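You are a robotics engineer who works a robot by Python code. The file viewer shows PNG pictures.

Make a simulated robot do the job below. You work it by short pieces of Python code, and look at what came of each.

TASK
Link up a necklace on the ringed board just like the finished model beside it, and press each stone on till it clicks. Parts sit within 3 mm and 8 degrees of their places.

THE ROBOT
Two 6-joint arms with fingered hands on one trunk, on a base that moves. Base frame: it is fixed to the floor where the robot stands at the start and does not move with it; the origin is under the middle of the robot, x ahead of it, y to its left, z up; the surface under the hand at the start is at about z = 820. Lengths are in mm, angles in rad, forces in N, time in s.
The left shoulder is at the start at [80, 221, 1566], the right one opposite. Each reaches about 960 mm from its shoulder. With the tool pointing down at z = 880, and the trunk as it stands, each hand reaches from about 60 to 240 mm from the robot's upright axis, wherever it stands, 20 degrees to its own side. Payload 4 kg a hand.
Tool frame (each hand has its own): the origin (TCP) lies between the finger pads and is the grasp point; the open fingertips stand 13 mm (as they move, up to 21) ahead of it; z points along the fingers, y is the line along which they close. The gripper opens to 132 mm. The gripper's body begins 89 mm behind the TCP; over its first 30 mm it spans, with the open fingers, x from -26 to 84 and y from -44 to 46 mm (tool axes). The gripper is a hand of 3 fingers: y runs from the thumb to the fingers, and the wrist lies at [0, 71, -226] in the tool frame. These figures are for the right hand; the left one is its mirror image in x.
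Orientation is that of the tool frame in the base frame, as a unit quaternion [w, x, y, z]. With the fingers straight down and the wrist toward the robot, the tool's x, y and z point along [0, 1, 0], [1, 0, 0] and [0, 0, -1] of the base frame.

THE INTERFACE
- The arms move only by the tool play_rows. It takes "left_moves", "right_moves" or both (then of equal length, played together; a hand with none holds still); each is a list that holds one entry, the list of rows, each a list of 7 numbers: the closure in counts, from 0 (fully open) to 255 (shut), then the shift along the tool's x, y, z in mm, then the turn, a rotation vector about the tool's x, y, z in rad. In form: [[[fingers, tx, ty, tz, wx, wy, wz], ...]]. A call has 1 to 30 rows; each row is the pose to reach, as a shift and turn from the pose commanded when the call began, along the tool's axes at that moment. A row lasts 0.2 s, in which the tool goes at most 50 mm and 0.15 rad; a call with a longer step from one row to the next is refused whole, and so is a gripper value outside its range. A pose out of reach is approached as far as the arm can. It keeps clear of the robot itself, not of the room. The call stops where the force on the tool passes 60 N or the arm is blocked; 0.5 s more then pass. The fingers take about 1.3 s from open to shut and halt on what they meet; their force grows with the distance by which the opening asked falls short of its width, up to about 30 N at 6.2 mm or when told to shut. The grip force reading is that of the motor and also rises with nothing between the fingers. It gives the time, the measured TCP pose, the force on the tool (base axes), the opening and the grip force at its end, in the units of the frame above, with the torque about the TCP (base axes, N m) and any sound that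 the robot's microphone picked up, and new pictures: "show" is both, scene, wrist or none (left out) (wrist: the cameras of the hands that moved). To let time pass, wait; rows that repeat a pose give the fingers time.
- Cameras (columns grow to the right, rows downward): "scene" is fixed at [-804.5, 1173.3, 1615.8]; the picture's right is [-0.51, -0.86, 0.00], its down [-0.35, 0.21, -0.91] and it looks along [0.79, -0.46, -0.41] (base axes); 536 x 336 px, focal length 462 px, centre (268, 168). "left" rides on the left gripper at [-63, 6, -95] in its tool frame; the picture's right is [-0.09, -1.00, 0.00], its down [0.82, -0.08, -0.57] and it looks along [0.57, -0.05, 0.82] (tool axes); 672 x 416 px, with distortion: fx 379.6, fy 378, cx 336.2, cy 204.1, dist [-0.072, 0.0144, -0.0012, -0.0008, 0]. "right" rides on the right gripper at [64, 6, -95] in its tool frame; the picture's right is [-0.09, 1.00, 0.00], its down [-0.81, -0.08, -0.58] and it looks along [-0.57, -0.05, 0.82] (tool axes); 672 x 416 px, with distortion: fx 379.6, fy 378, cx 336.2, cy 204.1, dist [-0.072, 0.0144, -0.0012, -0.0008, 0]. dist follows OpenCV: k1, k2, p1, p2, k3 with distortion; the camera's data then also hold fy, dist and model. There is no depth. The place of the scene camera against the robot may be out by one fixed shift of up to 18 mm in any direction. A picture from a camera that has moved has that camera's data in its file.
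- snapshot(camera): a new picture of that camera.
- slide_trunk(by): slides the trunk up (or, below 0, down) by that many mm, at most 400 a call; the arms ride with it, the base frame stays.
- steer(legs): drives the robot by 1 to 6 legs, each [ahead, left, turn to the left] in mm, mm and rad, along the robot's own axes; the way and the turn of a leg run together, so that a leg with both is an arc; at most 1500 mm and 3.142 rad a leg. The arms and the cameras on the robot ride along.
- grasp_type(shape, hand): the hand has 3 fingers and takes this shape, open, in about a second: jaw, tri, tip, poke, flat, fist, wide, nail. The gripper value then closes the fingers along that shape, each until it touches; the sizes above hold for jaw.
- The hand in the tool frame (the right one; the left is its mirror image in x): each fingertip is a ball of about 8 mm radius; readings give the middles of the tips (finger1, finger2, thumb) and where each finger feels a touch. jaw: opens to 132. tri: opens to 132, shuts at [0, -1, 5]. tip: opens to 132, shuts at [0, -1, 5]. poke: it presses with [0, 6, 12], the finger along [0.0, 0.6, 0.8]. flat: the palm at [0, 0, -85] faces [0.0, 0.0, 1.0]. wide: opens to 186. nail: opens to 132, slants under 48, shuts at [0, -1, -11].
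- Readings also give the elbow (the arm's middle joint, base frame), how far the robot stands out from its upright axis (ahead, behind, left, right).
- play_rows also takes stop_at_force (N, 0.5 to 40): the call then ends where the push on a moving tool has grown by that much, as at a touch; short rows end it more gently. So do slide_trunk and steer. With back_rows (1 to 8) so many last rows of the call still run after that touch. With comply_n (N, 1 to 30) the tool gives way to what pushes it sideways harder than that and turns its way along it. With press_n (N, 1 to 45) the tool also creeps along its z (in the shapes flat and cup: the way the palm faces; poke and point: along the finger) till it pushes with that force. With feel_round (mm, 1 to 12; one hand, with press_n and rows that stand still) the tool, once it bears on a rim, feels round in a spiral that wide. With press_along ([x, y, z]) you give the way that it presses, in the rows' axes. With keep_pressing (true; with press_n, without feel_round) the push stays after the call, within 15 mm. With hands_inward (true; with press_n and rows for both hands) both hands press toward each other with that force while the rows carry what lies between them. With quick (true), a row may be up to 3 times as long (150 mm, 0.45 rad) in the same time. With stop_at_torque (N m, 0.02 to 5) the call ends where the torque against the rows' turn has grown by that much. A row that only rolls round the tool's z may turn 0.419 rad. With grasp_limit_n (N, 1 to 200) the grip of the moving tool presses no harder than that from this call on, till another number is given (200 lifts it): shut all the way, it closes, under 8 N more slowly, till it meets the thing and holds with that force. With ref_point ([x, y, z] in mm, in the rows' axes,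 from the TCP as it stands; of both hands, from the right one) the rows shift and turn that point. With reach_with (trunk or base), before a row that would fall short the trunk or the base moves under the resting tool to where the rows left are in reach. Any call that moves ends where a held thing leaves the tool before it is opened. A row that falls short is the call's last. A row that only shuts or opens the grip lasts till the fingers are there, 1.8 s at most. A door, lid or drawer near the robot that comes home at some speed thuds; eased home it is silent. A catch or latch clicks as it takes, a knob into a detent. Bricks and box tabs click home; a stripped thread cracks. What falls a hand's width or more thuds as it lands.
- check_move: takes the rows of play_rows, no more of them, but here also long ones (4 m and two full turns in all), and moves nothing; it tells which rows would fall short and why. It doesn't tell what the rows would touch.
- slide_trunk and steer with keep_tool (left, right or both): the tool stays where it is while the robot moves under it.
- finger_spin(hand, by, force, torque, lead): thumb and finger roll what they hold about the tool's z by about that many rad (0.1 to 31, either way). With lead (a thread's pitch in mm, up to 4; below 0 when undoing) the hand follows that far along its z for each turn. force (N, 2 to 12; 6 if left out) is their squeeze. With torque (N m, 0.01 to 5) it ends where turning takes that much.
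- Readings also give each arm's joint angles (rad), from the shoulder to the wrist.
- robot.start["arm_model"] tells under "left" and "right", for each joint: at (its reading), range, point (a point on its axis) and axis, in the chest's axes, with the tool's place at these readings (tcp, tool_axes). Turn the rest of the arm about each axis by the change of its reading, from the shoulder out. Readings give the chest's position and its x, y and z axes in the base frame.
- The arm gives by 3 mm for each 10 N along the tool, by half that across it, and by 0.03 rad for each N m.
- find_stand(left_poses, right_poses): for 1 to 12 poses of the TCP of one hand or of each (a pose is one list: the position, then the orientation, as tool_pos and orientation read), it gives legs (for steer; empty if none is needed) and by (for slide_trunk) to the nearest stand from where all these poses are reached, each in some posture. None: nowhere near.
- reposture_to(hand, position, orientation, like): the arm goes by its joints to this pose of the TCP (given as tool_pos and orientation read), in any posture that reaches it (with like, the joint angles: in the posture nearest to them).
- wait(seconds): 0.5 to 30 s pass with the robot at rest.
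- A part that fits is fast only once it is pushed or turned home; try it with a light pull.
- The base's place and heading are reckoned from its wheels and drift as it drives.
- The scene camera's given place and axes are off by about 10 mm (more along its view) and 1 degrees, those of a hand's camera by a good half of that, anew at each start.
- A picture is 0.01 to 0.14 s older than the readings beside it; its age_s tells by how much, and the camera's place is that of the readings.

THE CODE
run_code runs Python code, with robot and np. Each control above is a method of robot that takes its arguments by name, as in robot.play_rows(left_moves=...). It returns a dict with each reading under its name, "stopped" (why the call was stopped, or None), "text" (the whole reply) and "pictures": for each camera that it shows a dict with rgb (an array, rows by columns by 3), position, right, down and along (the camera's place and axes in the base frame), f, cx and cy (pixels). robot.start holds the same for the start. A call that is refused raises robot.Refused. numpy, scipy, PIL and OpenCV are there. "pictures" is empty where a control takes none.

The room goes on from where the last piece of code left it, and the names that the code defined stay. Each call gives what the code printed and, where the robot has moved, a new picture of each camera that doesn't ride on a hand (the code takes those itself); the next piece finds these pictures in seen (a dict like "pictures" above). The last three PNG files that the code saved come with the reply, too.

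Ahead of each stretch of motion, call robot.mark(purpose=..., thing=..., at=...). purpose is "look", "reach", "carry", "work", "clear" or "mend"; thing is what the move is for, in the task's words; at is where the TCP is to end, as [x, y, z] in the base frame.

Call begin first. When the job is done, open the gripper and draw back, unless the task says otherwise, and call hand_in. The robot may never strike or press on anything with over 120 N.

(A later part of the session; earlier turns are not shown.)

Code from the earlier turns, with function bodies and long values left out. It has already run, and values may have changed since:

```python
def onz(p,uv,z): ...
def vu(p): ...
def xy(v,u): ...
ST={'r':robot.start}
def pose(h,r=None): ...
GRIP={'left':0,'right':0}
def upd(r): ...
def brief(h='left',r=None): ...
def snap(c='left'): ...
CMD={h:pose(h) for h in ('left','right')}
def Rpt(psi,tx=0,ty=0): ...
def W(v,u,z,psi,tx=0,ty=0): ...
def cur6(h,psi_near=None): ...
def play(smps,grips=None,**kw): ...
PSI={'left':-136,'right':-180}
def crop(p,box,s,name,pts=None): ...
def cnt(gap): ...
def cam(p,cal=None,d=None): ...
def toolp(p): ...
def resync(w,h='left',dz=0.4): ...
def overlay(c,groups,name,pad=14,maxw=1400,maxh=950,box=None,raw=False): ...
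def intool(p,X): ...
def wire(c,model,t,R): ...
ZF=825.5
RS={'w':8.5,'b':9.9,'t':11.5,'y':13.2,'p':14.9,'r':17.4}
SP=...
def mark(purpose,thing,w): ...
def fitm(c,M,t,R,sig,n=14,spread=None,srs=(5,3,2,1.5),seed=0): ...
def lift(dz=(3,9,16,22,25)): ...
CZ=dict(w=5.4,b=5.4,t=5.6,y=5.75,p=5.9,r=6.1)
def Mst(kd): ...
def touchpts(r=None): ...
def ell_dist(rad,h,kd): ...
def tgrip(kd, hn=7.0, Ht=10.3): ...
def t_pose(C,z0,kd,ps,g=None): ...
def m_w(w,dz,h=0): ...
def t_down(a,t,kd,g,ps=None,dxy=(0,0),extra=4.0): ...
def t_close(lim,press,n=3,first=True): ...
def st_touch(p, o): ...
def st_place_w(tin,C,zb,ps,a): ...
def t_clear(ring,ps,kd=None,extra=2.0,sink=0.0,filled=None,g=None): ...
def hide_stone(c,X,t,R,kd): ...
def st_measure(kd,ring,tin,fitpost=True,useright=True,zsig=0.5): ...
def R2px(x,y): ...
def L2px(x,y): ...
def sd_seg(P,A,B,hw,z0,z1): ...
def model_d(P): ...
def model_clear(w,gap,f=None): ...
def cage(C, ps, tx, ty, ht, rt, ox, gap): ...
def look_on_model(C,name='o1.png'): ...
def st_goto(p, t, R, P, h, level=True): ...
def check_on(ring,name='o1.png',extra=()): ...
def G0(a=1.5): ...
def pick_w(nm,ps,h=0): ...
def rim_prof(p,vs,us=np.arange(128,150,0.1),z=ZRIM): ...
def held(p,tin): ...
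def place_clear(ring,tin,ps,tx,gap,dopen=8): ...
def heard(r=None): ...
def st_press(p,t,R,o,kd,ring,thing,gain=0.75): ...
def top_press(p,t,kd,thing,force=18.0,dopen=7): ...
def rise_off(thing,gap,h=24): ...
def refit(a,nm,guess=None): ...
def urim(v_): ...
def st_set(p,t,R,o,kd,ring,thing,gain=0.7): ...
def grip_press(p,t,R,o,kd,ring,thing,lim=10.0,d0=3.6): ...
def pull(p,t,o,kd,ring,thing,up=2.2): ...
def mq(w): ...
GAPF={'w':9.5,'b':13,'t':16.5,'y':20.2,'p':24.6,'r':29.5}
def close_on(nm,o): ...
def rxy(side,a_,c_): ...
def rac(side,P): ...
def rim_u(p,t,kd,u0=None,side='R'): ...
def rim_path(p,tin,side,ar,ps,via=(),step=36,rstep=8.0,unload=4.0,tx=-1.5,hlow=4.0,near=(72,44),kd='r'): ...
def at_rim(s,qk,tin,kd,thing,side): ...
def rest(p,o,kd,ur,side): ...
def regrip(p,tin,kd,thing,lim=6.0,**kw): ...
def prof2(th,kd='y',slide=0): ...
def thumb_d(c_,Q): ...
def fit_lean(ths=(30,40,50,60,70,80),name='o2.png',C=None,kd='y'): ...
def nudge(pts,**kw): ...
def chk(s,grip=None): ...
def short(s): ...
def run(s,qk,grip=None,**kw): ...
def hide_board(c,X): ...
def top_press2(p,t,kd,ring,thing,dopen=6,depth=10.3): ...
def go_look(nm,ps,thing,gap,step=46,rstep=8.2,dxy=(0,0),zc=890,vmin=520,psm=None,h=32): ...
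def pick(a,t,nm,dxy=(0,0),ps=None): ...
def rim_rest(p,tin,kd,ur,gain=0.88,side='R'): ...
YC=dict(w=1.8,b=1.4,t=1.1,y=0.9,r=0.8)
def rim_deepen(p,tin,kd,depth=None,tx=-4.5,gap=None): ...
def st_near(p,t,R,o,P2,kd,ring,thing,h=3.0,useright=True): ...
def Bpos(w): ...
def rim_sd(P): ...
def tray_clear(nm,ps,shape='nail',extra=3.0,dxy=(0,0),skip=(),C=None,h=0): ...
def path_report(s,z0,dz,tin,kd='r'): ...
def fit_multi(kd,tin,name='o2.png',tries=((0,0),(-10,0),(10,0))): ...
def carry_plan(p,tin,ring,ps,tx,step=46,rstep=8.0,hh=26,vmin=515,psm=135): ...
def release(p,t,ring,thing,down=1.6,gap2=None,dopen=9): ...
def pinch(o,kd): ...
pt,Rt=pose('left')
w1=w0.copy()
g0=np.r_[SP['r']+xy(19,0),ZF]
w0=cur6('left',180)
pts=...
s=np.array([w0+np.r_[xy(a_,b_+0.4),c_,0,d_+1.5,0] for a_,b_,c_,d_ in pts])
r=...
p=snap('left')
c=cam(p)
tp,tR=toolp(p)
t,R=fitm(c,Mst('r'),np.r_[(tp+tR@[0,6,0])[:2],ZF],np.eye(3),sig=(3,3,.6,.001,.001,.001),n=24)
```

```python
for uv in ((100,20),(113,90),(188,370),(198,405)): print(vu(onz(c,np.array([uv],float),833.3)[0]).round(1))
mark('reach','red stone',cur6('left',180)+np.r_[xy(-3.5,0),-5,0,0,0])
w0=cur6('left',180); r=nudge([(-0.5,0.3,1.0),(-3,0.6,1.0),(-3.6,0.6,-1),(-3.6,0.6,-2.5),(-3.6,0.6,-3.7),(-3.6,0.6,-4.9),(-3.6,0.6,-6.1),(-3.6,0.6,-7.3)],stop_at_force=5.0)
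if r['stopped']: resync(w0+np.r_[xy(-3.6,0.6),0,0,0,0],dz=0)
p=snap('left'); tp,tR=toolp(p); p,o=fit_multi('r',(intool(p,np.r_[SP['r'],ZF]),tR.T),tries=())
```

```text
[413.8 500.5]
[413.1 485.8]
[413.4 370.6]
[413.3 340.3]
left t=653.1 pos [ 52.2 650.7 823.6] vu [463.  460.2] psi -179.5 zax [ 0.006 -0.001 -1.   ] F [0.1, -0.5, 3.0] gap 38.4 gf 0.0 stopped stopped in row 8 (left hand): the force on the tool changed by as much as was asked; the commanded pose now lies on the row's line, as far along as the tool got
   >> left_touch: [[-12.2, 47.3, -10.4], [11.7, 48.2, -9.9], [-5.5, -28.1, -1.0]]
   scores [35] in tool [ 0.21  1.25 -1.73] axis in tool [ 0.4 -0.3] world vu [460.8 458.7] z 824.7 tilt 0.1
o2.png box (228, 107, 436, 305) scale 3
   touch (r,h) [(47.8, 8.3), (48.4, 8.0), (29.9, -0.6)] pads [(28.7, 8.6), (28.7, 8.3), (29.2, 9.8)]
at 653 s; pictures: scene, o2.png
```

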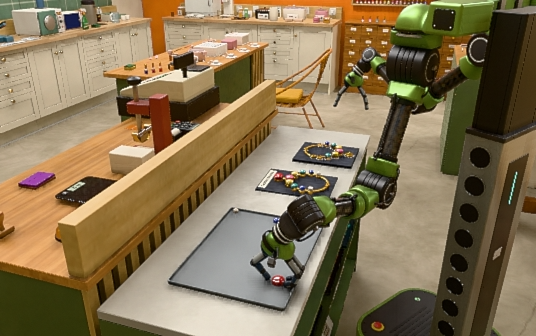

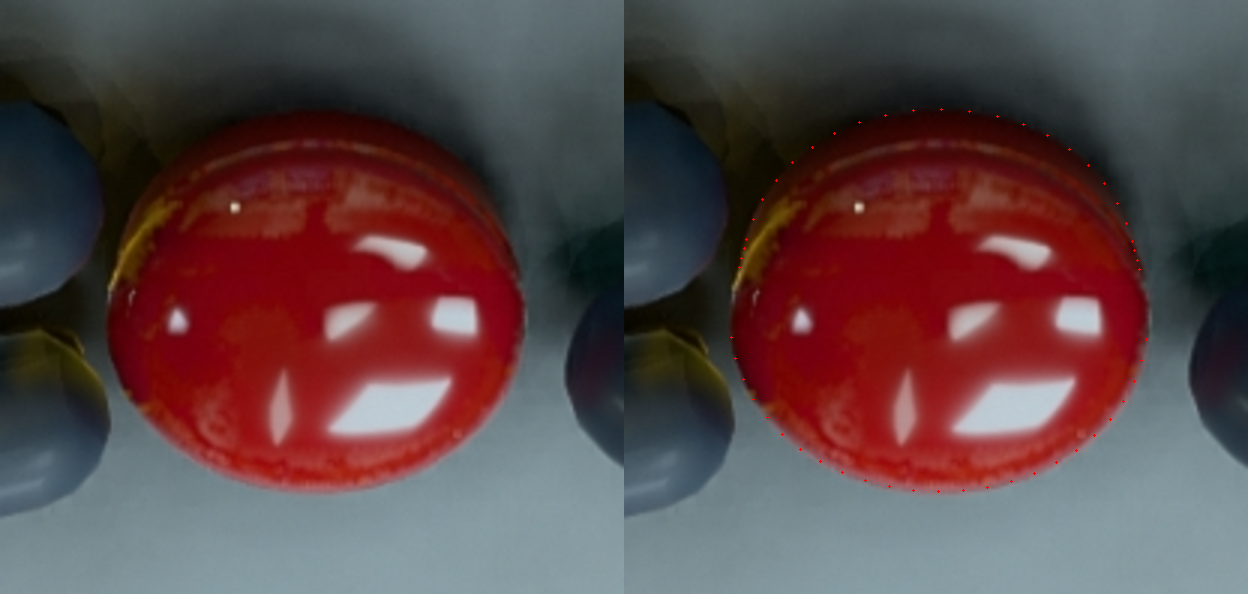

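```python
keep=CMD['left']; al=[float(x) for x in keep[1].T@[0,0,-1.]]; g=GRIP['left']; sh=np.array([0,-0.8,0])
r=upd(robot.play_rows(left_moves=[[[float(x),0,-0.8,0,0,0,0] for x in [cnt(34),255,255,255]]],grasp_limit_n=3,press_n=7,press_along=al)); GRIP['left']=255.; brief()
CMD['left']=(np.r_[(keep[0]+keep[1]@sh)[:2],pose('left')[0][2]-1.6],keep[1])
t_close(4.5,14,n=4,first=False)
p=snap('left'); tp,tR=toolp(p); p,o=fit_multi('r',(np.array([0.2,0.2,-3.3]),tR.T),tries=()); tin=o; t,R=held(p,o)
c=cam(p); print([vu(onz(c,np.array([uv],float),833.3)[0]).round(1) for uv in ((90,20),(105,90))]); crop(p,(0,0,672,416),2,'o1.png');
```

```text
left t=655.5 pos [ 52.3 650.9 822.5] vu [463.2 460.3] psi -179.5 zax [ 0.001  0.002 -1.   ] F [1.1, 0.4, 7.4] gap 31.5 gf 2.5 stopped None
   >> left_touch: [[-12.2, 49.3, -12.0], [11.1, 49.1, -11.0], [0.4, -20.2, -5.8]]
left t=656.6 pos [ 52.6 651.2 822. ] vu [463.6 460.3] psi -179.6 zax [ 0.006  0.008 -1.   ] F [1.7, 0.6, 12.4] gap 30.8 gf 4.3 stopped None
   >> left_touch: [[-8.7, 17.4, -10.1], [11.3, 50.2, -12.0], [0.6, -20.5, -6.0]]
[[-11.4, 22.0, -11.3], [12.1, 23.5, -11.1], [-0.1, -23.1, -12.3]] [1.17, 0.85, 11.04]
   scores [24] in tool [ 0.41  0.41 -3.12] axis in tool [-0.  -0.6] world vu [463.4 459. ] z 824.7 tilt 0.1
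o2.png box (231, 111, 440, 309) scale 3
   touch (r,h) [(19.3, 6.8), (51.1, 8.4), (20.9, 3.1)] pads [(24.7, 8.0), (26.0, 7.7), (23.4, 9.4)]
[array([414., 503.]), array([413.6, 489.7])]
at 657 s; pictures: scene, o2.png, o1.png
```

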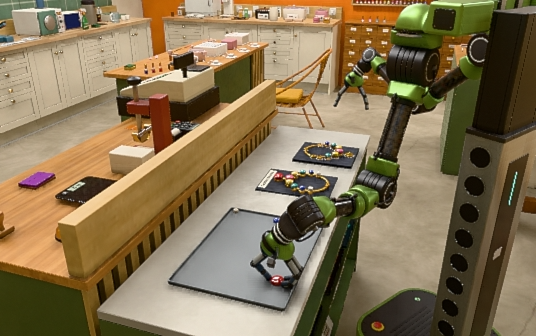

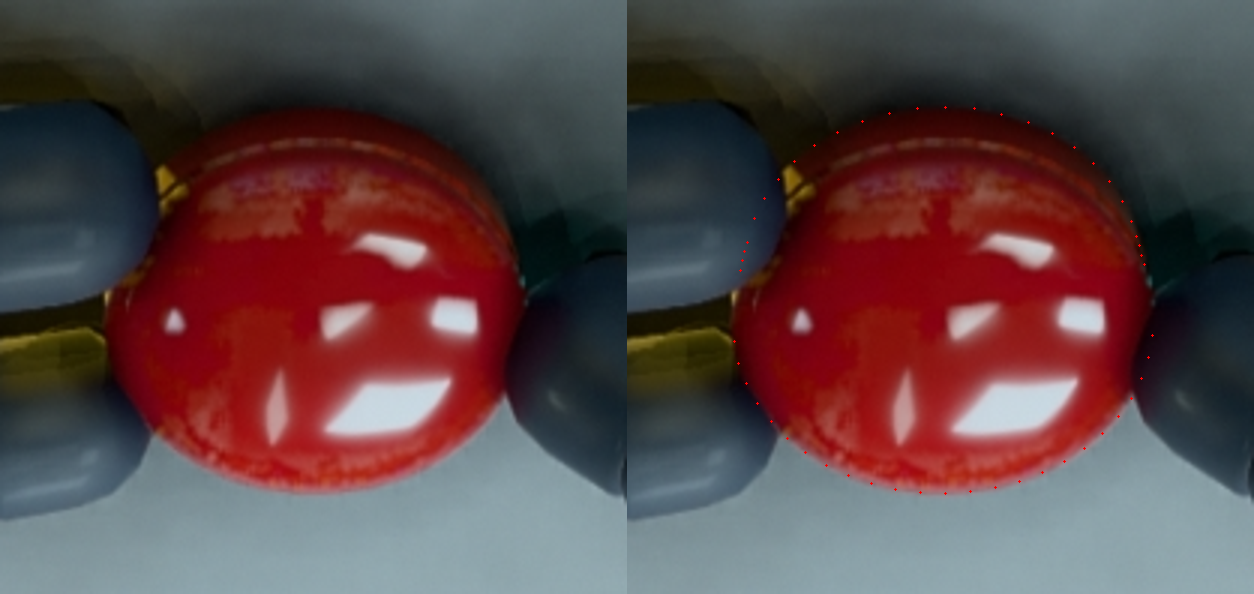

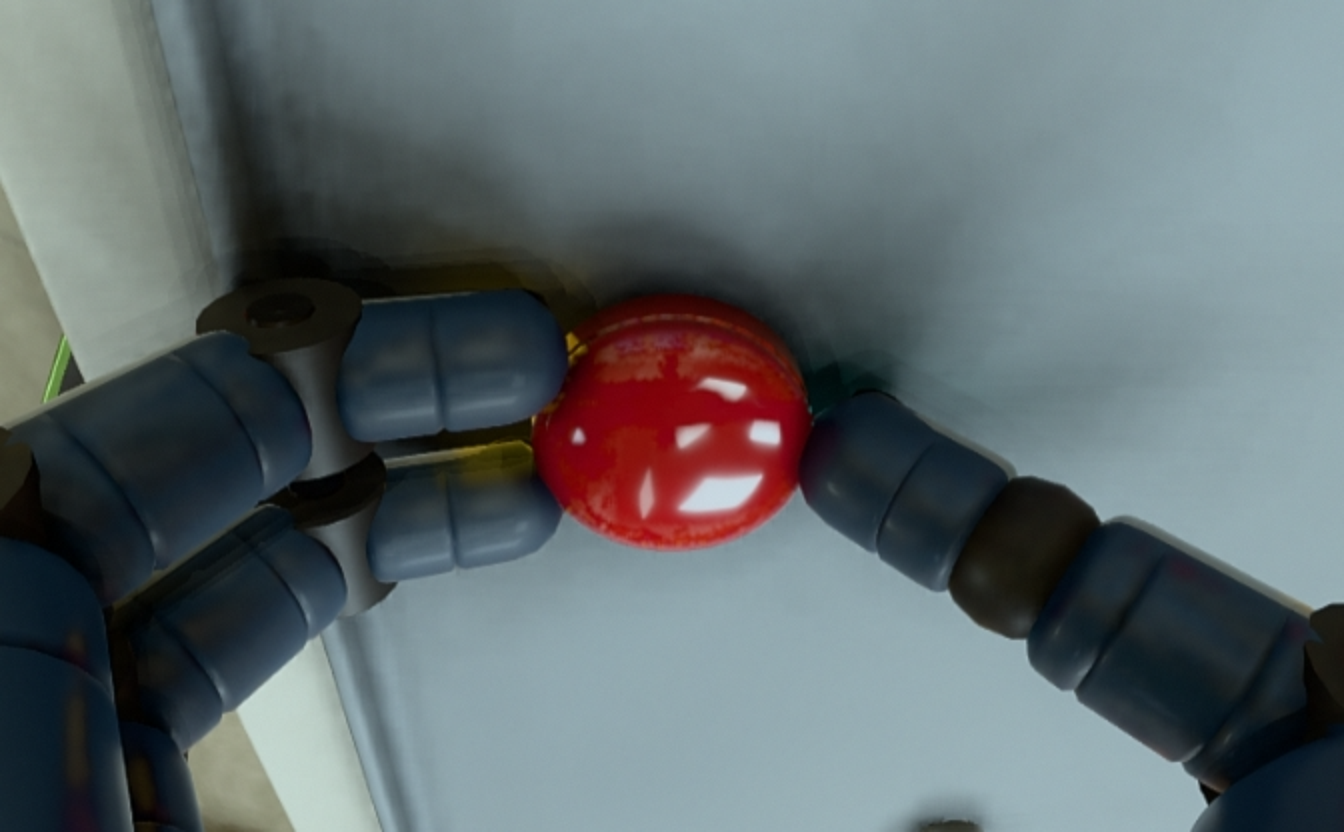

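```python
mark('carry','red stone',W(413.5,457,833,180)); zc0=cur6('left',180)[2]
lift((3.5,6.5,7.0)); print(ST['r']['left_fingertips'])
p,o=fit_multi('r',(tin[0]+[0,0,0.7],tin[1]),tries=((-6,0),(6,0)))
```

```text
left t=657.3 pos [ 52.3 650.9 822.6] vu [463.2 460.3] psi -179.6 zax [ 0.008  0.003 -1.   ] F [0.4, 0.5, 3.2] gap 30.1 gf 4.0 stopped None
   >> left_touch: [[-7.6, 15.7, -9.7], [8.7, 16.8, -10.2], [-0.1, -19.4, -8.5]]
[[-11.4, 22.0, -11.3], [12.1, 23.5, -11.1], [-0.4, -24.3, -12.7]]
   scores [25, 22, 22] in tool [ 0.45 -0.03 -2.42] axis in tool [ 0.1 -0.6] world vu [462.9 459.4] z 825.5 tilt 0.1
o2.png box (233, 110, 442, 308) scale 3
   touch (r,h) [(17.7, 7.1), (18.8, 7.6), (19.3, 6.3)] pads [(25.1, 8.6), (26.3, 8.5), (24.2, 10.5)]
at 657 s; pictures: scene, o2.png
```

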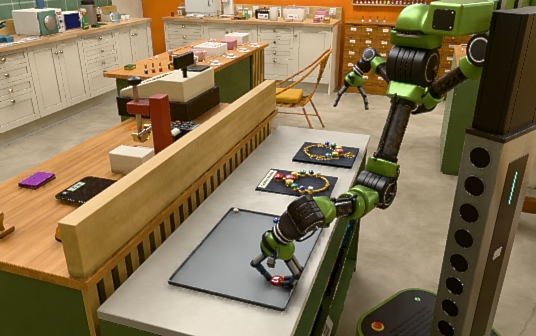

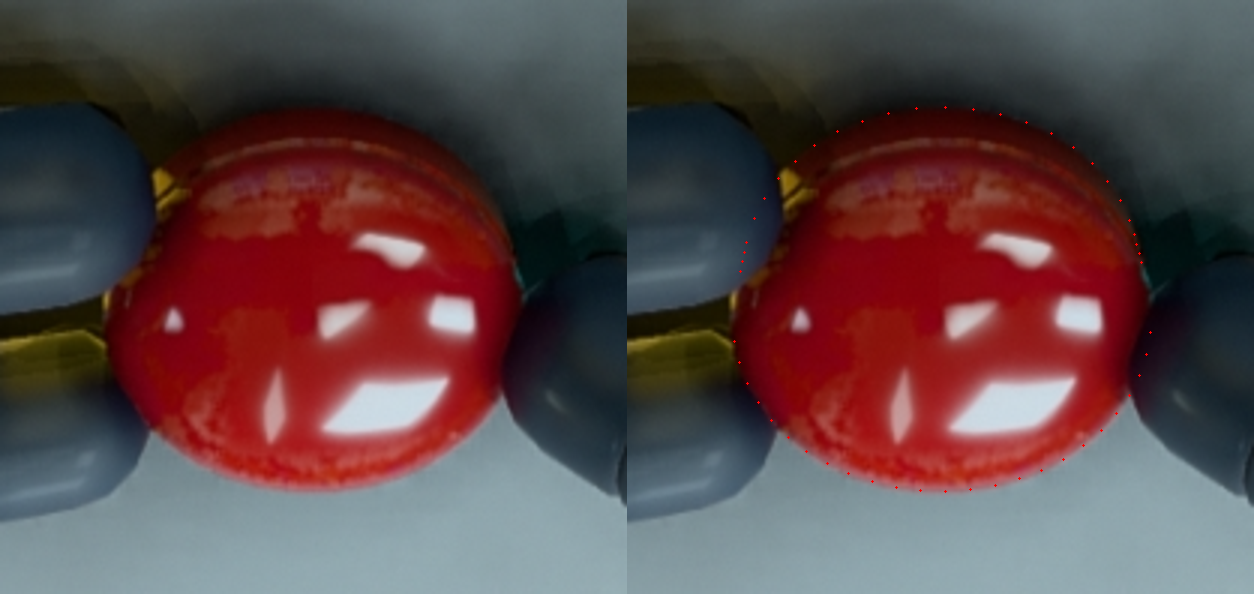

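```python
tin=o; lift((2.5,5,6)); print(ST['r']['left_fingertips'])
p,o=fit_multi('r',(tin[0]+[0,0,0.3],tin[1]),tries=((-6,0),(6,0)))
```

```text
left t=658.5 pos [ 55.  649.6 827. ] vu [464.4 457.5] psi -179.6 zax [ 0.01   0.002 -1.   ] F [-0.1, 0.2, 1.6] gap 26.5 gf 4.1 stopped None
   >> left_touch: [[-7.1, 15.9, -2.9], [6.5, 15.8, -3.7], [0.8, -16.6, -7.5]]
[[-12.0, 21.5, -11.4], [12.3, 20.6, -11.4], [-0.4, -21.4, -13.2]]
   scores [18, 22, 21] in tool [-0.53 -0.8   0.11] axis in tool [13.  -2.7] world vu [464.3 458.5] z 826.9 tilt 13.0
o2.png box (239, 111, 444, 294) scale 3
   touch (r,h) [(18.2, 0.6), (17.9, 4.5), (15.4, 8.5)] pads [(26.5, 7.5), (24.2, 13.1), (20.2, 14.0)]
at 658 s; pictures: scene, o2.png
```

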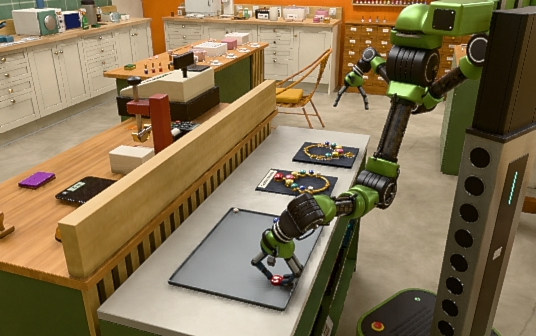

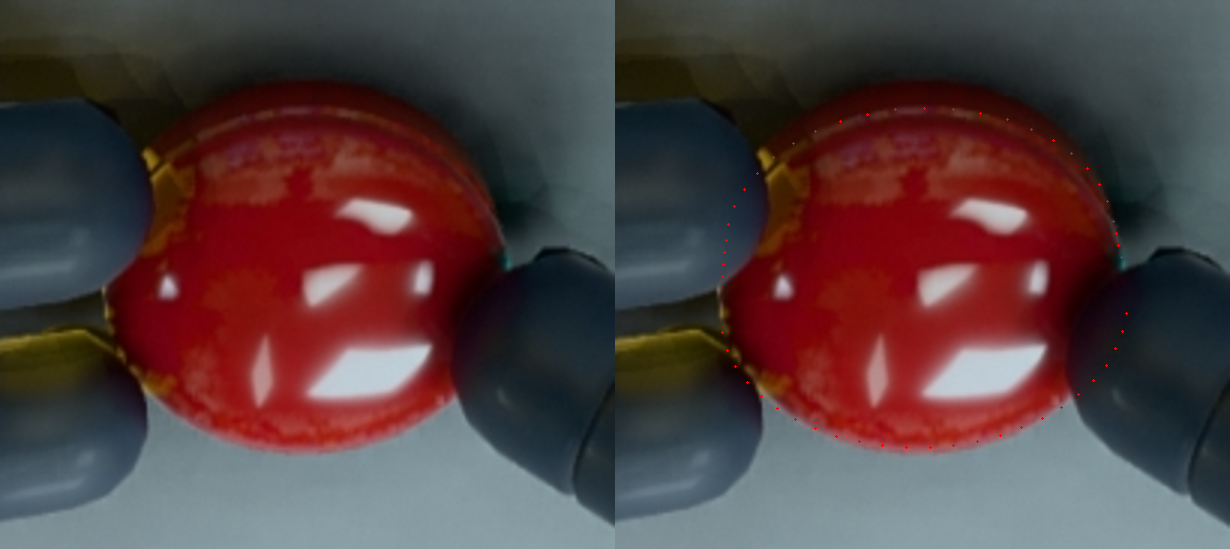

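```python
p=snap('left'); tp,tR=toolp(p); c=cam(p); t,R=fitm(c,Mst('r'),np.r_[xy(464,458.7),ZF],np.eye(3),sig=(1.5,1.5,.2,.001,.001,.001),n=20); SP['r']=t[:2].copy()
w0=cur6('left',180); w1=w0.copy(); w1[4]=-5; R1=Rpt(*w1[3:]); want=np.r_[t[:2],ZF+10.7]-R1@[0,1.0,-12]; w1[:3]+=want-tp; print((want-tp).round(1))
mark('mend','red stone',w1)
s=np.array([w0,w0*.6+w1*.4,w1,w1,w1,w1,w1,w1]); s[:,2]=[w0[2],w0[2]-0.3,w1[2]+2.4,w1[2]+1.2,w1[2],w1[2]-1.1,w1[2]-2.2,w1[2]-3.3]; zb=pose('left')[0][2]-w0[2]
r=play({'left':s},{'left':cnt(37)},stop_at_force=4.0); resync(w1,dz=-zb); brief()
p=snap('left'); tp,tR=toolp(p); p,o=fit_multi('r',(intool(p,np.r_[SP['r'],ZF]),tR.T),tries=())
```

```text
score 14 of 51   pose vu [463.72 459.02] z 825.49 dir -40.59 pitch(up+) -0.0 roll(left up+) -0.0
[-0.6  0.9 -2.9]
left t=661.5 pos [ 52.9 652.7 825. ] vu [464.8 461.3] psi -179.6 zax [-0.062 -0.055 -0.997] F [-0.8, 0.2, 1.1] gap 36.5 gf 0.1 stopped stopped in row 8 (left hand): the force on the tool changed by as much as was asked; the commanded pose now lies on the row's line, as far along as the tool got
   >> left_touch: [-, -, [-1.5, -27.3, -1.0]]
   scores [30] in tool [ 2.34 -0.37  0.78] axis in tool [-0.   4.8] world vu [464.4 458.4] z 825.0 tilt 0.1
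o2.png box (234, 110, 437, 304) scale 3
   touch (r,h) [None, None, (27.3, -0.5)] pads [(29.3, 14.5), (27.0, 14.0), (28.0, 10.8)]
at 661 s; pictures: scene, o2.png
```

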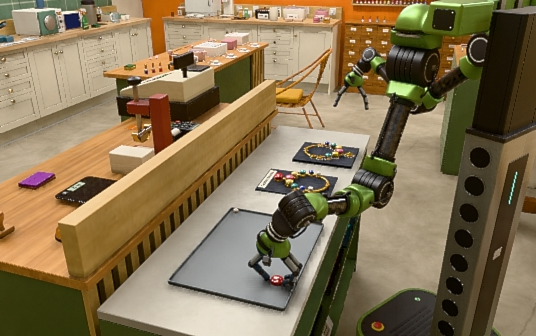

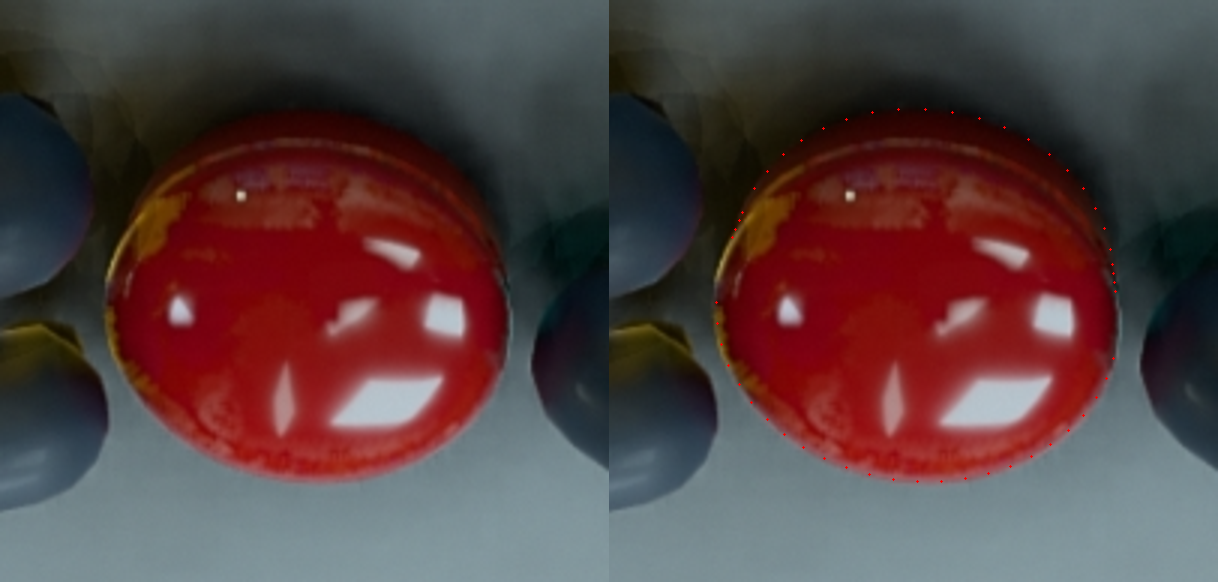

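```python
keep=CMD['left']; al=[float(x) for x in keep[1].T@[0,0,-1.]]; g=GRIP['left']; sh=np.array([2.0,0,0]); da=np.radians(0.8)
r=upd(robot.play_rows(left_moves=[[[float(x),2.0,0,0,da,0,0] for x in [g,g,255,255,255]]],grasp_limit_n=3,press_n=3,press_along=al)); GRIP['left']=255.; brief()
CMD['left']=(np.r_[(keep[0]+keep[1]@sh)[:2],pose('left')[0][2]-0.4],Rpt(180,-4.2))
t_close(4.0,11,n=4,first=False)
p=snap('left'); tp,tR=toolp(p); p,o=fit_multi('r',(np.array([0.3,-0.3,-1.0]),tR.T),tries=()); tin=o
```

```text
left t=663.1 pos [ 54.4 649.4 825.2] vu [463.8 457.8] psi -179.7 zax [-0.051 -0.054 -0.997] F [0.3, -0.8, 3.2] gap 27.8 gf 2.8 stopped None
   >> left_touch: [[-7.0, 17.1, -4.7], [8.6, 17.0, -5.7], [-1.0, -18.4, -6.7]]
left t=664.2 pos [ 54.2 650.8 824.9] vu [464.6 459. ] psi -179.7 zax [-0.052 -0.047 -0.998] F [0.2, -1.5, 10.2] gap 28.1 gf 4.2 stopped None
   >> left_touch: [[-7.1, 17.7, -3.6], [9.3, 17.2, -6.2], [0.3, -19.1, -6.8]]
[[-13.0, 22.0, -9.7], [11.9, 21.9, -11.3], [-0.3, -22.3, -12.3]] [0.88, -0.81, 7.52]
   scores [21] in tool [-0.18  0.27 -0.58] axis in tool [0.1 3.9] world vu [463.8 458.6] z 825.2 tilt 0.1
o2.png box (231, 104, 437, 301) scale 3
   touch (r,h) [(18.5, 4.2), (19.0, 6.8), (19.8, 4.9)] pads [(24.7, 10.6), (24.1, 12.2), (23.3, 10.1)]
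at 664 s; pictures: scene, o2.png
```

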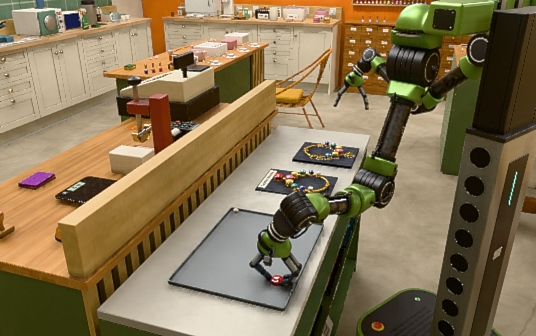

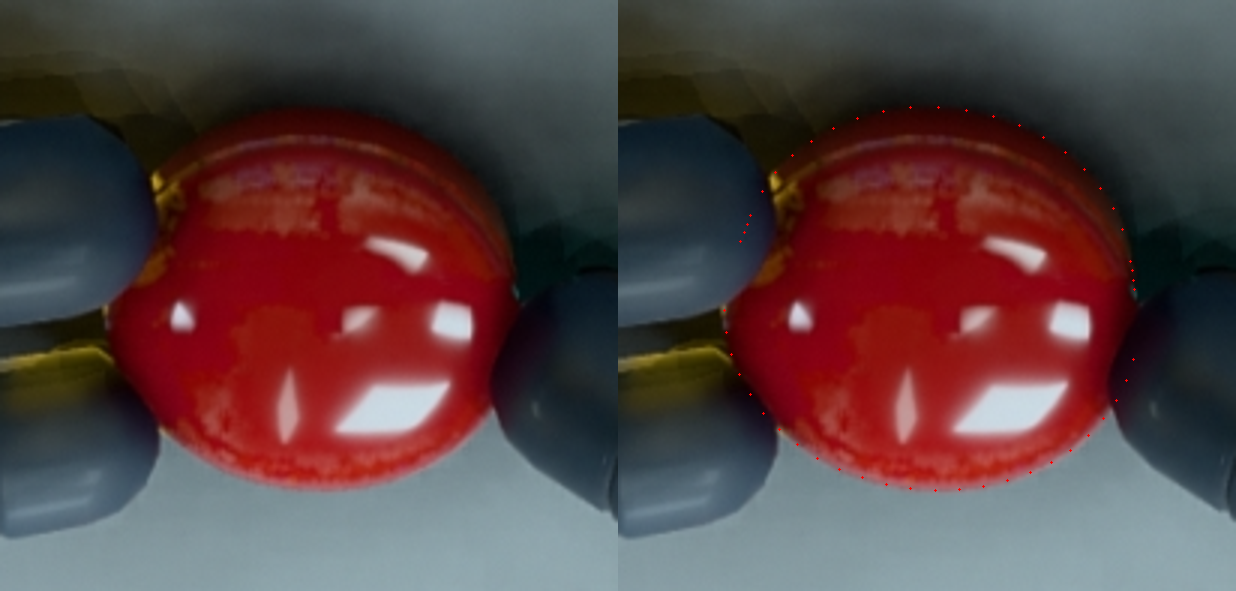

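```python
mark('carry','red stone',W(413.5,457,836,180))
lift((4,8,10)); print(ST['r']['left_fingertips'])
p,o=fit_multi('r',(tin[0]+[0,0,0.6],tin[1]),tries=((-6,0),(6,0)))
```

```text
left t=665.3 pos [ 54.6 649.9 828.7] vu [464.3 458. ] psi -179.7 zax [-0.053 -0.053 -0.997] F [-0.5, 0.0, -1.1] gap 27.4 gf 3.2 stopped None
   >> left_touch: [[-6.9, 16.8, -3.9], [7.2, 16.9, -2.4], [0.5, -17.5, -8.4]]
[[-11.6, 22.2, -11.2], [11.9, 21.9, -11.3], [-0.2, -23.0, -11.1]]
   scores [32, 27, 29] in tool [ 0.48 -0.34  1.83] axis in tool [0.6 3.9] world vu [463.8 457.8] z 826.5 tilt 0.4
o2.png box (234, 102, 438, 297) scale 3
   touch (r,h) [(18.3, 6.8), (18.2, 5.5), (17.8, 9.0)] pads [(24.8, 14.4), (24.1, 14.7), (23.5, 11.3)]
at 665 s; pictures: scene, o2.png
```

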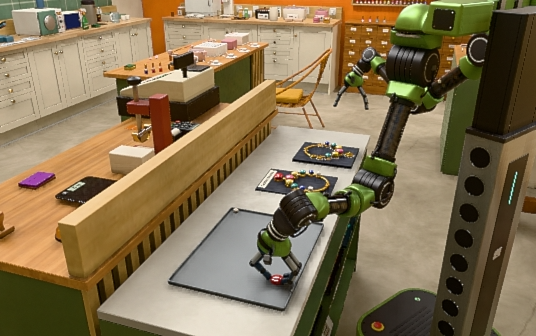

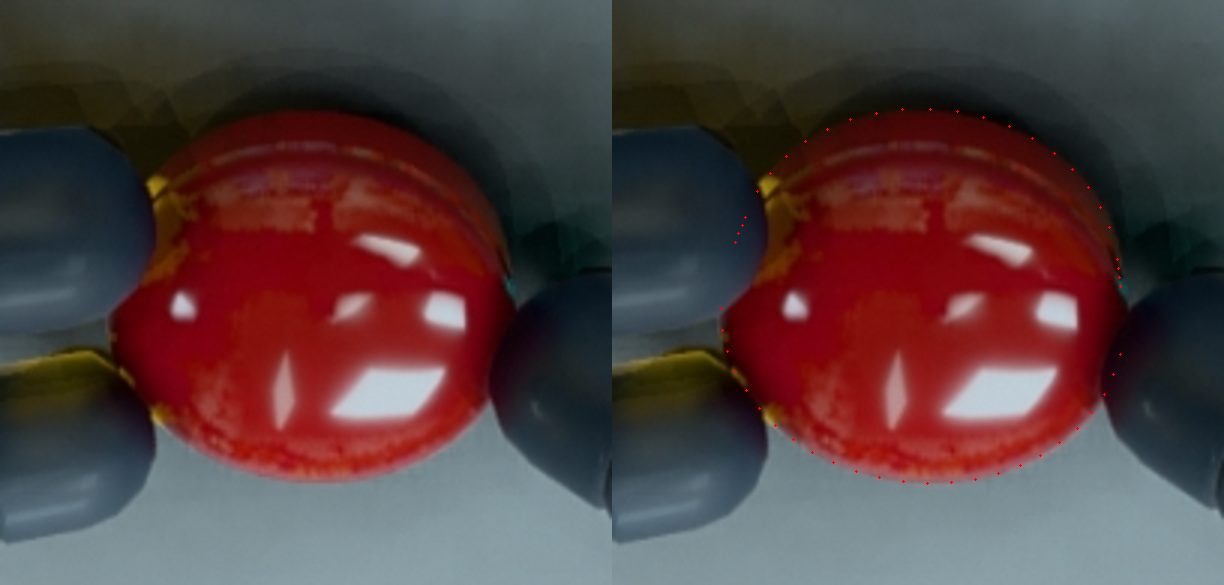

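```python
import inspect
print(GAPF,YC,RS,SP.keys(),{k:np.round(vu(v),1) if hasattr(v,'__len__') and len(v)in(2,3) else v for k,v in SP.items()})
```

```text
{'w': 11.0, 'b': 14.0, 't': 16.5, 'y': 20.2, 'p': 24.6, 'r': 29.5} {'w': 1.8, 'b': 1.4, 't': 1.1, 'y': 0.9, 'r': 0.8} {'w': 8.8, 'b': 10.2, 't': 11.8, 'y': 13.5, 'p': 15.2, 'r': 17.7} dict_keys(['w1', 'w2', 'b1', 'r']) {'w1': array([714.5, 151.3]), 'w2': array([542.6, 340.6]), 'b1': array([562.3, 167.9]), 'r': array([463.7, 459. ])}
at 665 s; pictures: none, as the robot has not moved
```

```python
p=snap('left'); crop(p,(186,30,486,330),3,'o1.png'); print(ST['r']['text'][:1500]); print(CZ)
```

```text
clock: 665.3
left_tool_pos: [54.6, 649.9, 828.7]
left_orientation: [0.035, 0.909, -0.415, -0.013]
left_force: [-0.5, 0.0, -1.1]
left_moment: [-0.02, 0.0, -0.01]
left_finger_gap: 27.4
left_grasp_force: 3.2
left_shape: nail
left_fingertips: [[-11.6, 22.2, -11.2], [11.9, 21.9, -11.3], [-0.2, -23.0, -11.1]]
left_touch: [[-6.9, 16.8, -3.9], [7.2, 16.9, -2.4], [0.5, -17.5, -8.4]]
left_joint angles: [1.702, 0.325, 0.0, 1.55, 0.56, -1.576, 2.107]
left_elbow: [100.6, 287.7, 996.3]
right_tool_pos: [818.5, -220.6, 989.6]
right_orientation: [-0.053, 0.901, -0.413, -0.12]
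right_force: [0.1, 0.7, -0.5]
right_moment: [-0.03, 0.0, 0.01]
right_finger_gap: 132.0
right_grasp_force: 0.1
right_shape: jaw
right_fingertips: [[11.6, 74.0, 5.8], [-12.0, 74.1, 4.9], [0.2, -75.0, 3.8]]
right_joint angles: [0.162, 0.728, 0.0, 1.332, 0.616, -1.614, 2.672]
right_elbow: [480.9, -307.3, 1082.1]
left joints allow a turn about the tool's z of: [0.698, -0.873]
trunk travel left (down, up): [-590.0, 250.0]
robot x, y, heading: [96.7, -88.9, 0.142]
stands out: [775.0, 290.0, 821.0, 374.0]
chest position: [97.5, -88.5, 1336.9]
chest axes: [[0.9903, 0.1389, -0.002], [-0.1389, 0.9903, -0.001], [0.0018, 0.0013, 1.0]]
{'w': 5.4, 'b': 5.4, 't': 5.6, 'y': 5.75, 'p': 5.9, 'r': 6.1}
at 665 s; pictures: o1.png
```

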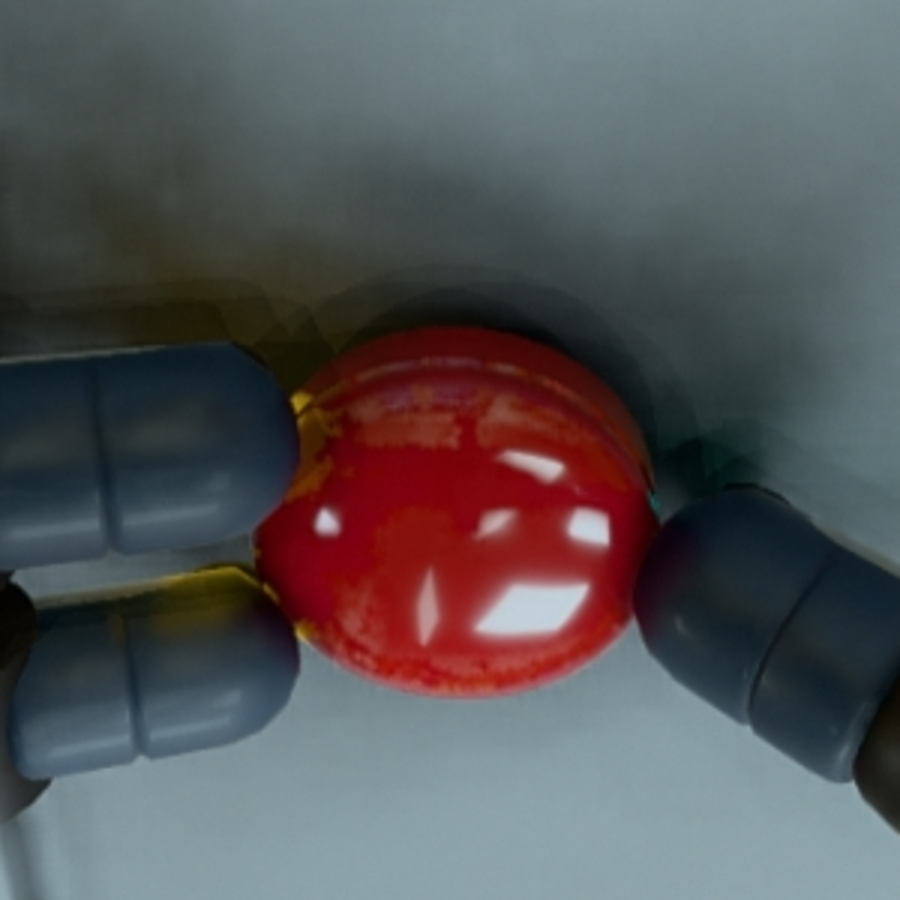

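```python
SP.pop('r',None); tin=o
mark('carry','red stone',W(413.5,457,836.5,180))
nudge([(0,0,2.5),(-2,0,8),(-6,0,13.5),(-12,-0.2,16)])
p,o=fit_multi('r',tin,tries=((0,0),(-8,0),(8,0))); print(ST['r']['left_fingertips'])
```

```text
left t=666.5 pos [ 46.  642.7 845. ] vu [453.1 458.1] psi -179.5 zax [-0.05  -0.052 -0.997] F [0.2, 0.0, -0.7] gap 27.4 gf 3.1 stopped None
   >> left_touch: [[-7.4, 17.7, -3.8], [7.2, 16.7, -3.1], [0.2, -17.4, -8.0]]
   scores [35, 34, 32, 32] in tool [ 0.56 -0.43  1.78] axis in tool [0.8 3.9] world vu [452.7 457. ] z 842.8 tilt 0.6
o2.png box (235, 103, 438, 297) scale 3
   touch (r,h) [(19.5, 6.7), (18.0, 6.1), (17.6, 8.6)] pads [(25.0, 14.3), (24.1, 14.7), (23.7, 11.5)]
[[-11.6, 22.2, -11.2], [11.9, 21.9, -11.3], [-0.2, -23.3, -11.3]]
at 667 s; pictures: scene, o2.png
```

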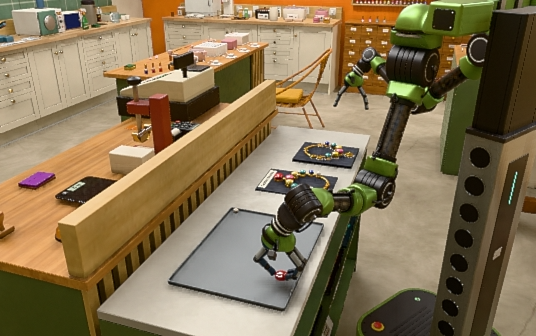

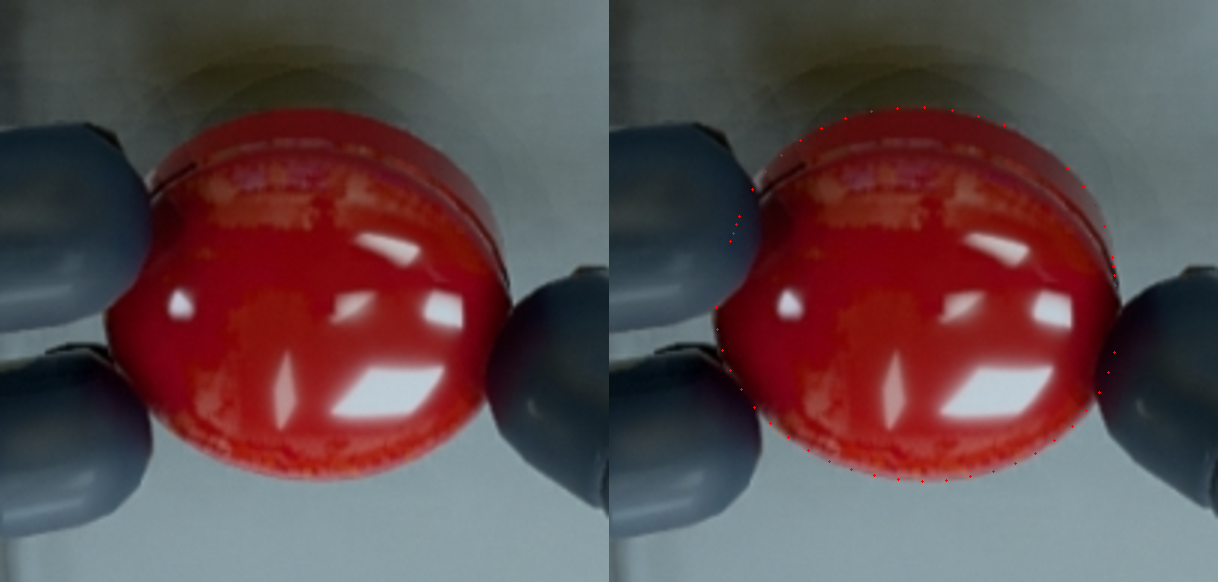

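```python
tin=o
nudge([(-5,0,0),(-16,0,0),(-28,0,-0.8),(-36,0,-2.5),(-39,0,-4)])
p,o=fit_multi('r',tin,tries=((0,0),(-8,0),(8,0))); t,R=held(p,o); ur=rim_u(p,t,'r',side='N')
```

```text
left t=668.0 pos [ 15.1 615.9 841.5] vu [412.2 457.9] psi -179.5 zax [-0.05  -0.052 -0.997] F [-0.2, 0.4, -0.5] gap 27.4 gf 3.2 stopped None
   >> left_touch: [[-6.0, 16.5, -4.2], [7.8, 17.1, -2.4], [0.2, -16.6, -8.0]]
   scores [35, 30, 30, 29] in tool [ 0.43 -0.38  1.62] axis in tool [1.  3.9] world vu [412.4 456.4] z 839.8 tilt 0.7
o2.png box (234, 103, 438, 297) scale 3
   touch (r,h) [(17.7, 6.8), (18.6, 5.3), (16.8, 8.5)] pads [(24.9, 14.1), (24.1, 14.6), (23.8, 11.3)]
   rim middle 413.00 n 13 of 13 res 0.44; stone - rim -0.65; base over rim 5.3
o3.png box (236, 20, 436, 396) scale 2
at 668 s; pictures: scene, o2.png, o3.png
```

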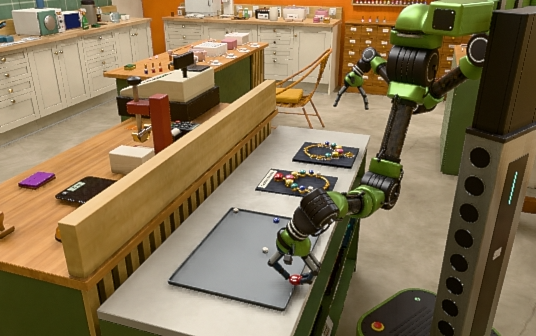

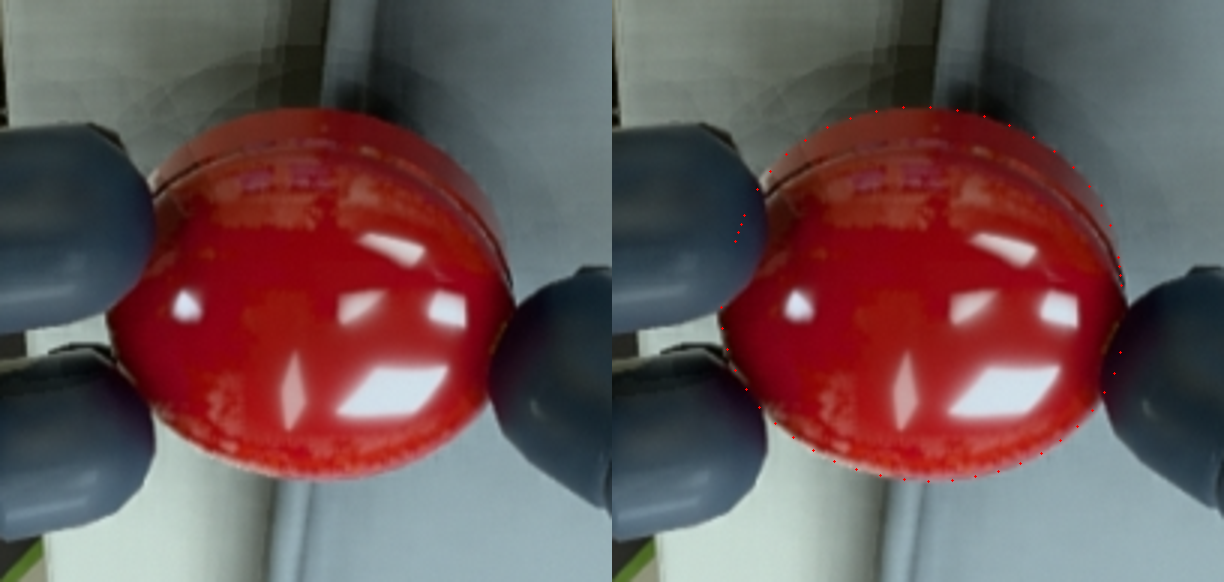

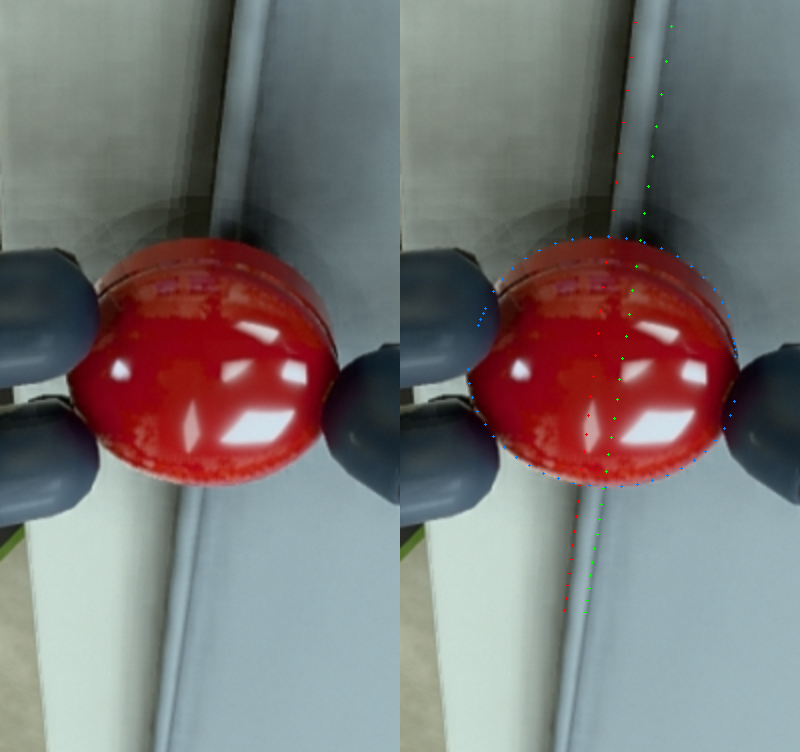

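```python
p,o,ur=rest(p,o,'r',ur,'N')
```

```text
left t=669.7 pos [ 16.  617.5 835.3] vu [413.9 458.5] psi -179.5 zax [-0.053 -0.053 -0.997] F [0.3, -0.9, 0.2] gap 27.3 gf 3.9 stopped stopped in row 6 (left hand): the force on the tool changed by as much as was asked; the commanded pose now lies on the row's line, as far along as the tool got
   >> left_touch: [[-7.4, 16.9, -3.2], [6.6, 17.4, -2.5], [0.8, -15.7, -8.9]]
   scores [30, 27, 27, 26] in tool [-0.09 -0.04  0.52] axis in tool [0.8 3.9] world vu [413.7 458.6] z 834.0 tilt 0.6
o2.png box (232, 103, 438, 299) scale 3
   touch (r,h) [(18.2, 4.8), (18.4, 4.3), (16.3, 8.3)] pads [(24.3, 11.8), (24.2, 13.5), (24.0, 10.2)]
   rim middle 413.55 n 13 of 13 res 0.42; stone - rim 0.18; base over rim -0.5
o3.png box (236, 20, 436, 396) scale 2
at 670 s; pictures: scene, o2.png, o3.png
```

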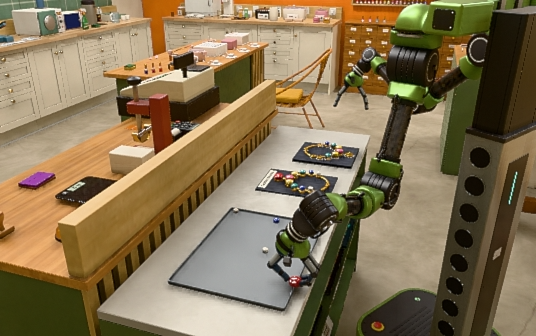

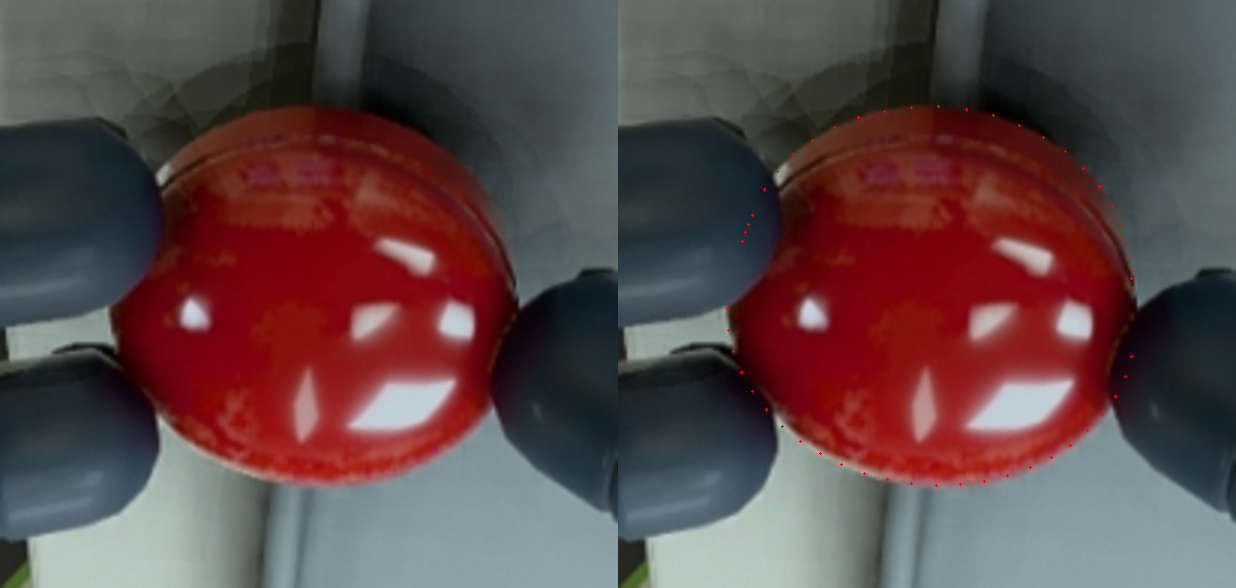

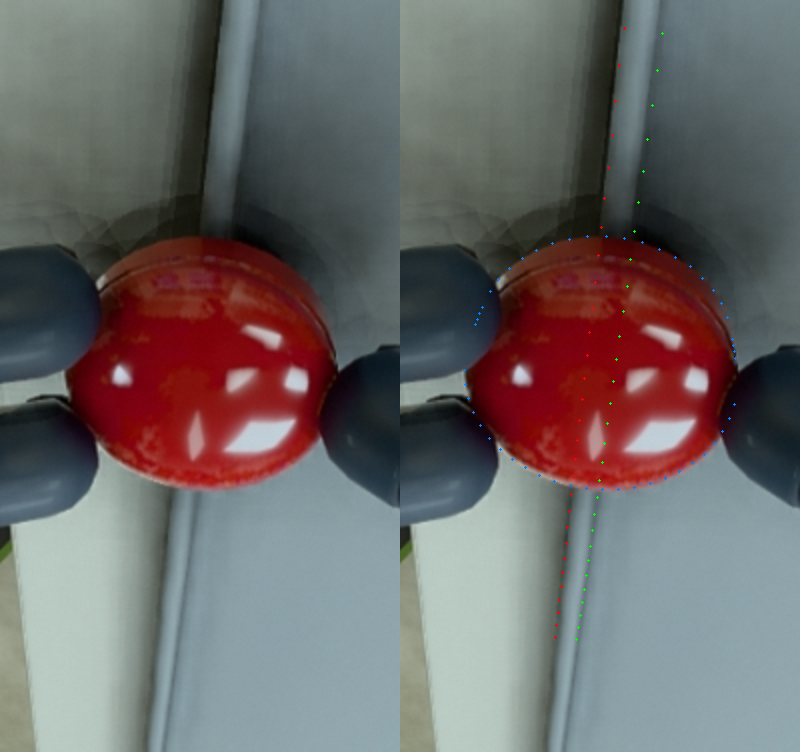

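```python
p,o,ok=regrip(p,o,'r','red stone'); print(ok)
```

```text
depth 8.5
left t=671.7 pos [ 17.7 617.  826.5] vu [414.9 457. ] psi -179.5 zax [-0.053 -0.053 -0.997] F [0.1, 0.7, -0.1] gap 33.9 gf 0.1 stopped None
   scores [38, 36, 36, 37] in tool [-0.46  0.71 -7.81] axis in tool [0.6 4.1] world vu [413.6 457.7] z 834.3 tilt 0.3
o2.png box (224, 117, 440, 320) scale 2
   touch (r,h) [None, None, None] pads [(27.1, 5.0), (26.7, 4.1), (27.8, 1.9)]
left t=672.7 pos [ 17.6 617.  826.4] vu [414.8 457.1] psi -179.5 zax [-0.053 -0.053 -0.997] F [0.2, 0.6, 0.3] gap 29.1 gf 5.9 stopped None
   >> left_touch: [[-7.6, 17.7, -11.0], [8.9, 16.0, -11.1], [-1.6, -16.1, -12.0]]
   scores [41, 37, 37, 36] in tool [-0.64  0.31 -8.77] axis in tool [0.6 4.1] world vu [414.1 457.9] z 835.2 tilt 0.4
o2.png box (225, 118, 442, 322) scale 2
   touch (r,h) [(18.6, 3.4), (18.2, 3.5), (16.6, 2.0)] pads [(24.7, 4.1), (25.7, 3.8), (24.7, 2.6)]
True
at 673 s; pictures: scene, o1.png, o2.png
```

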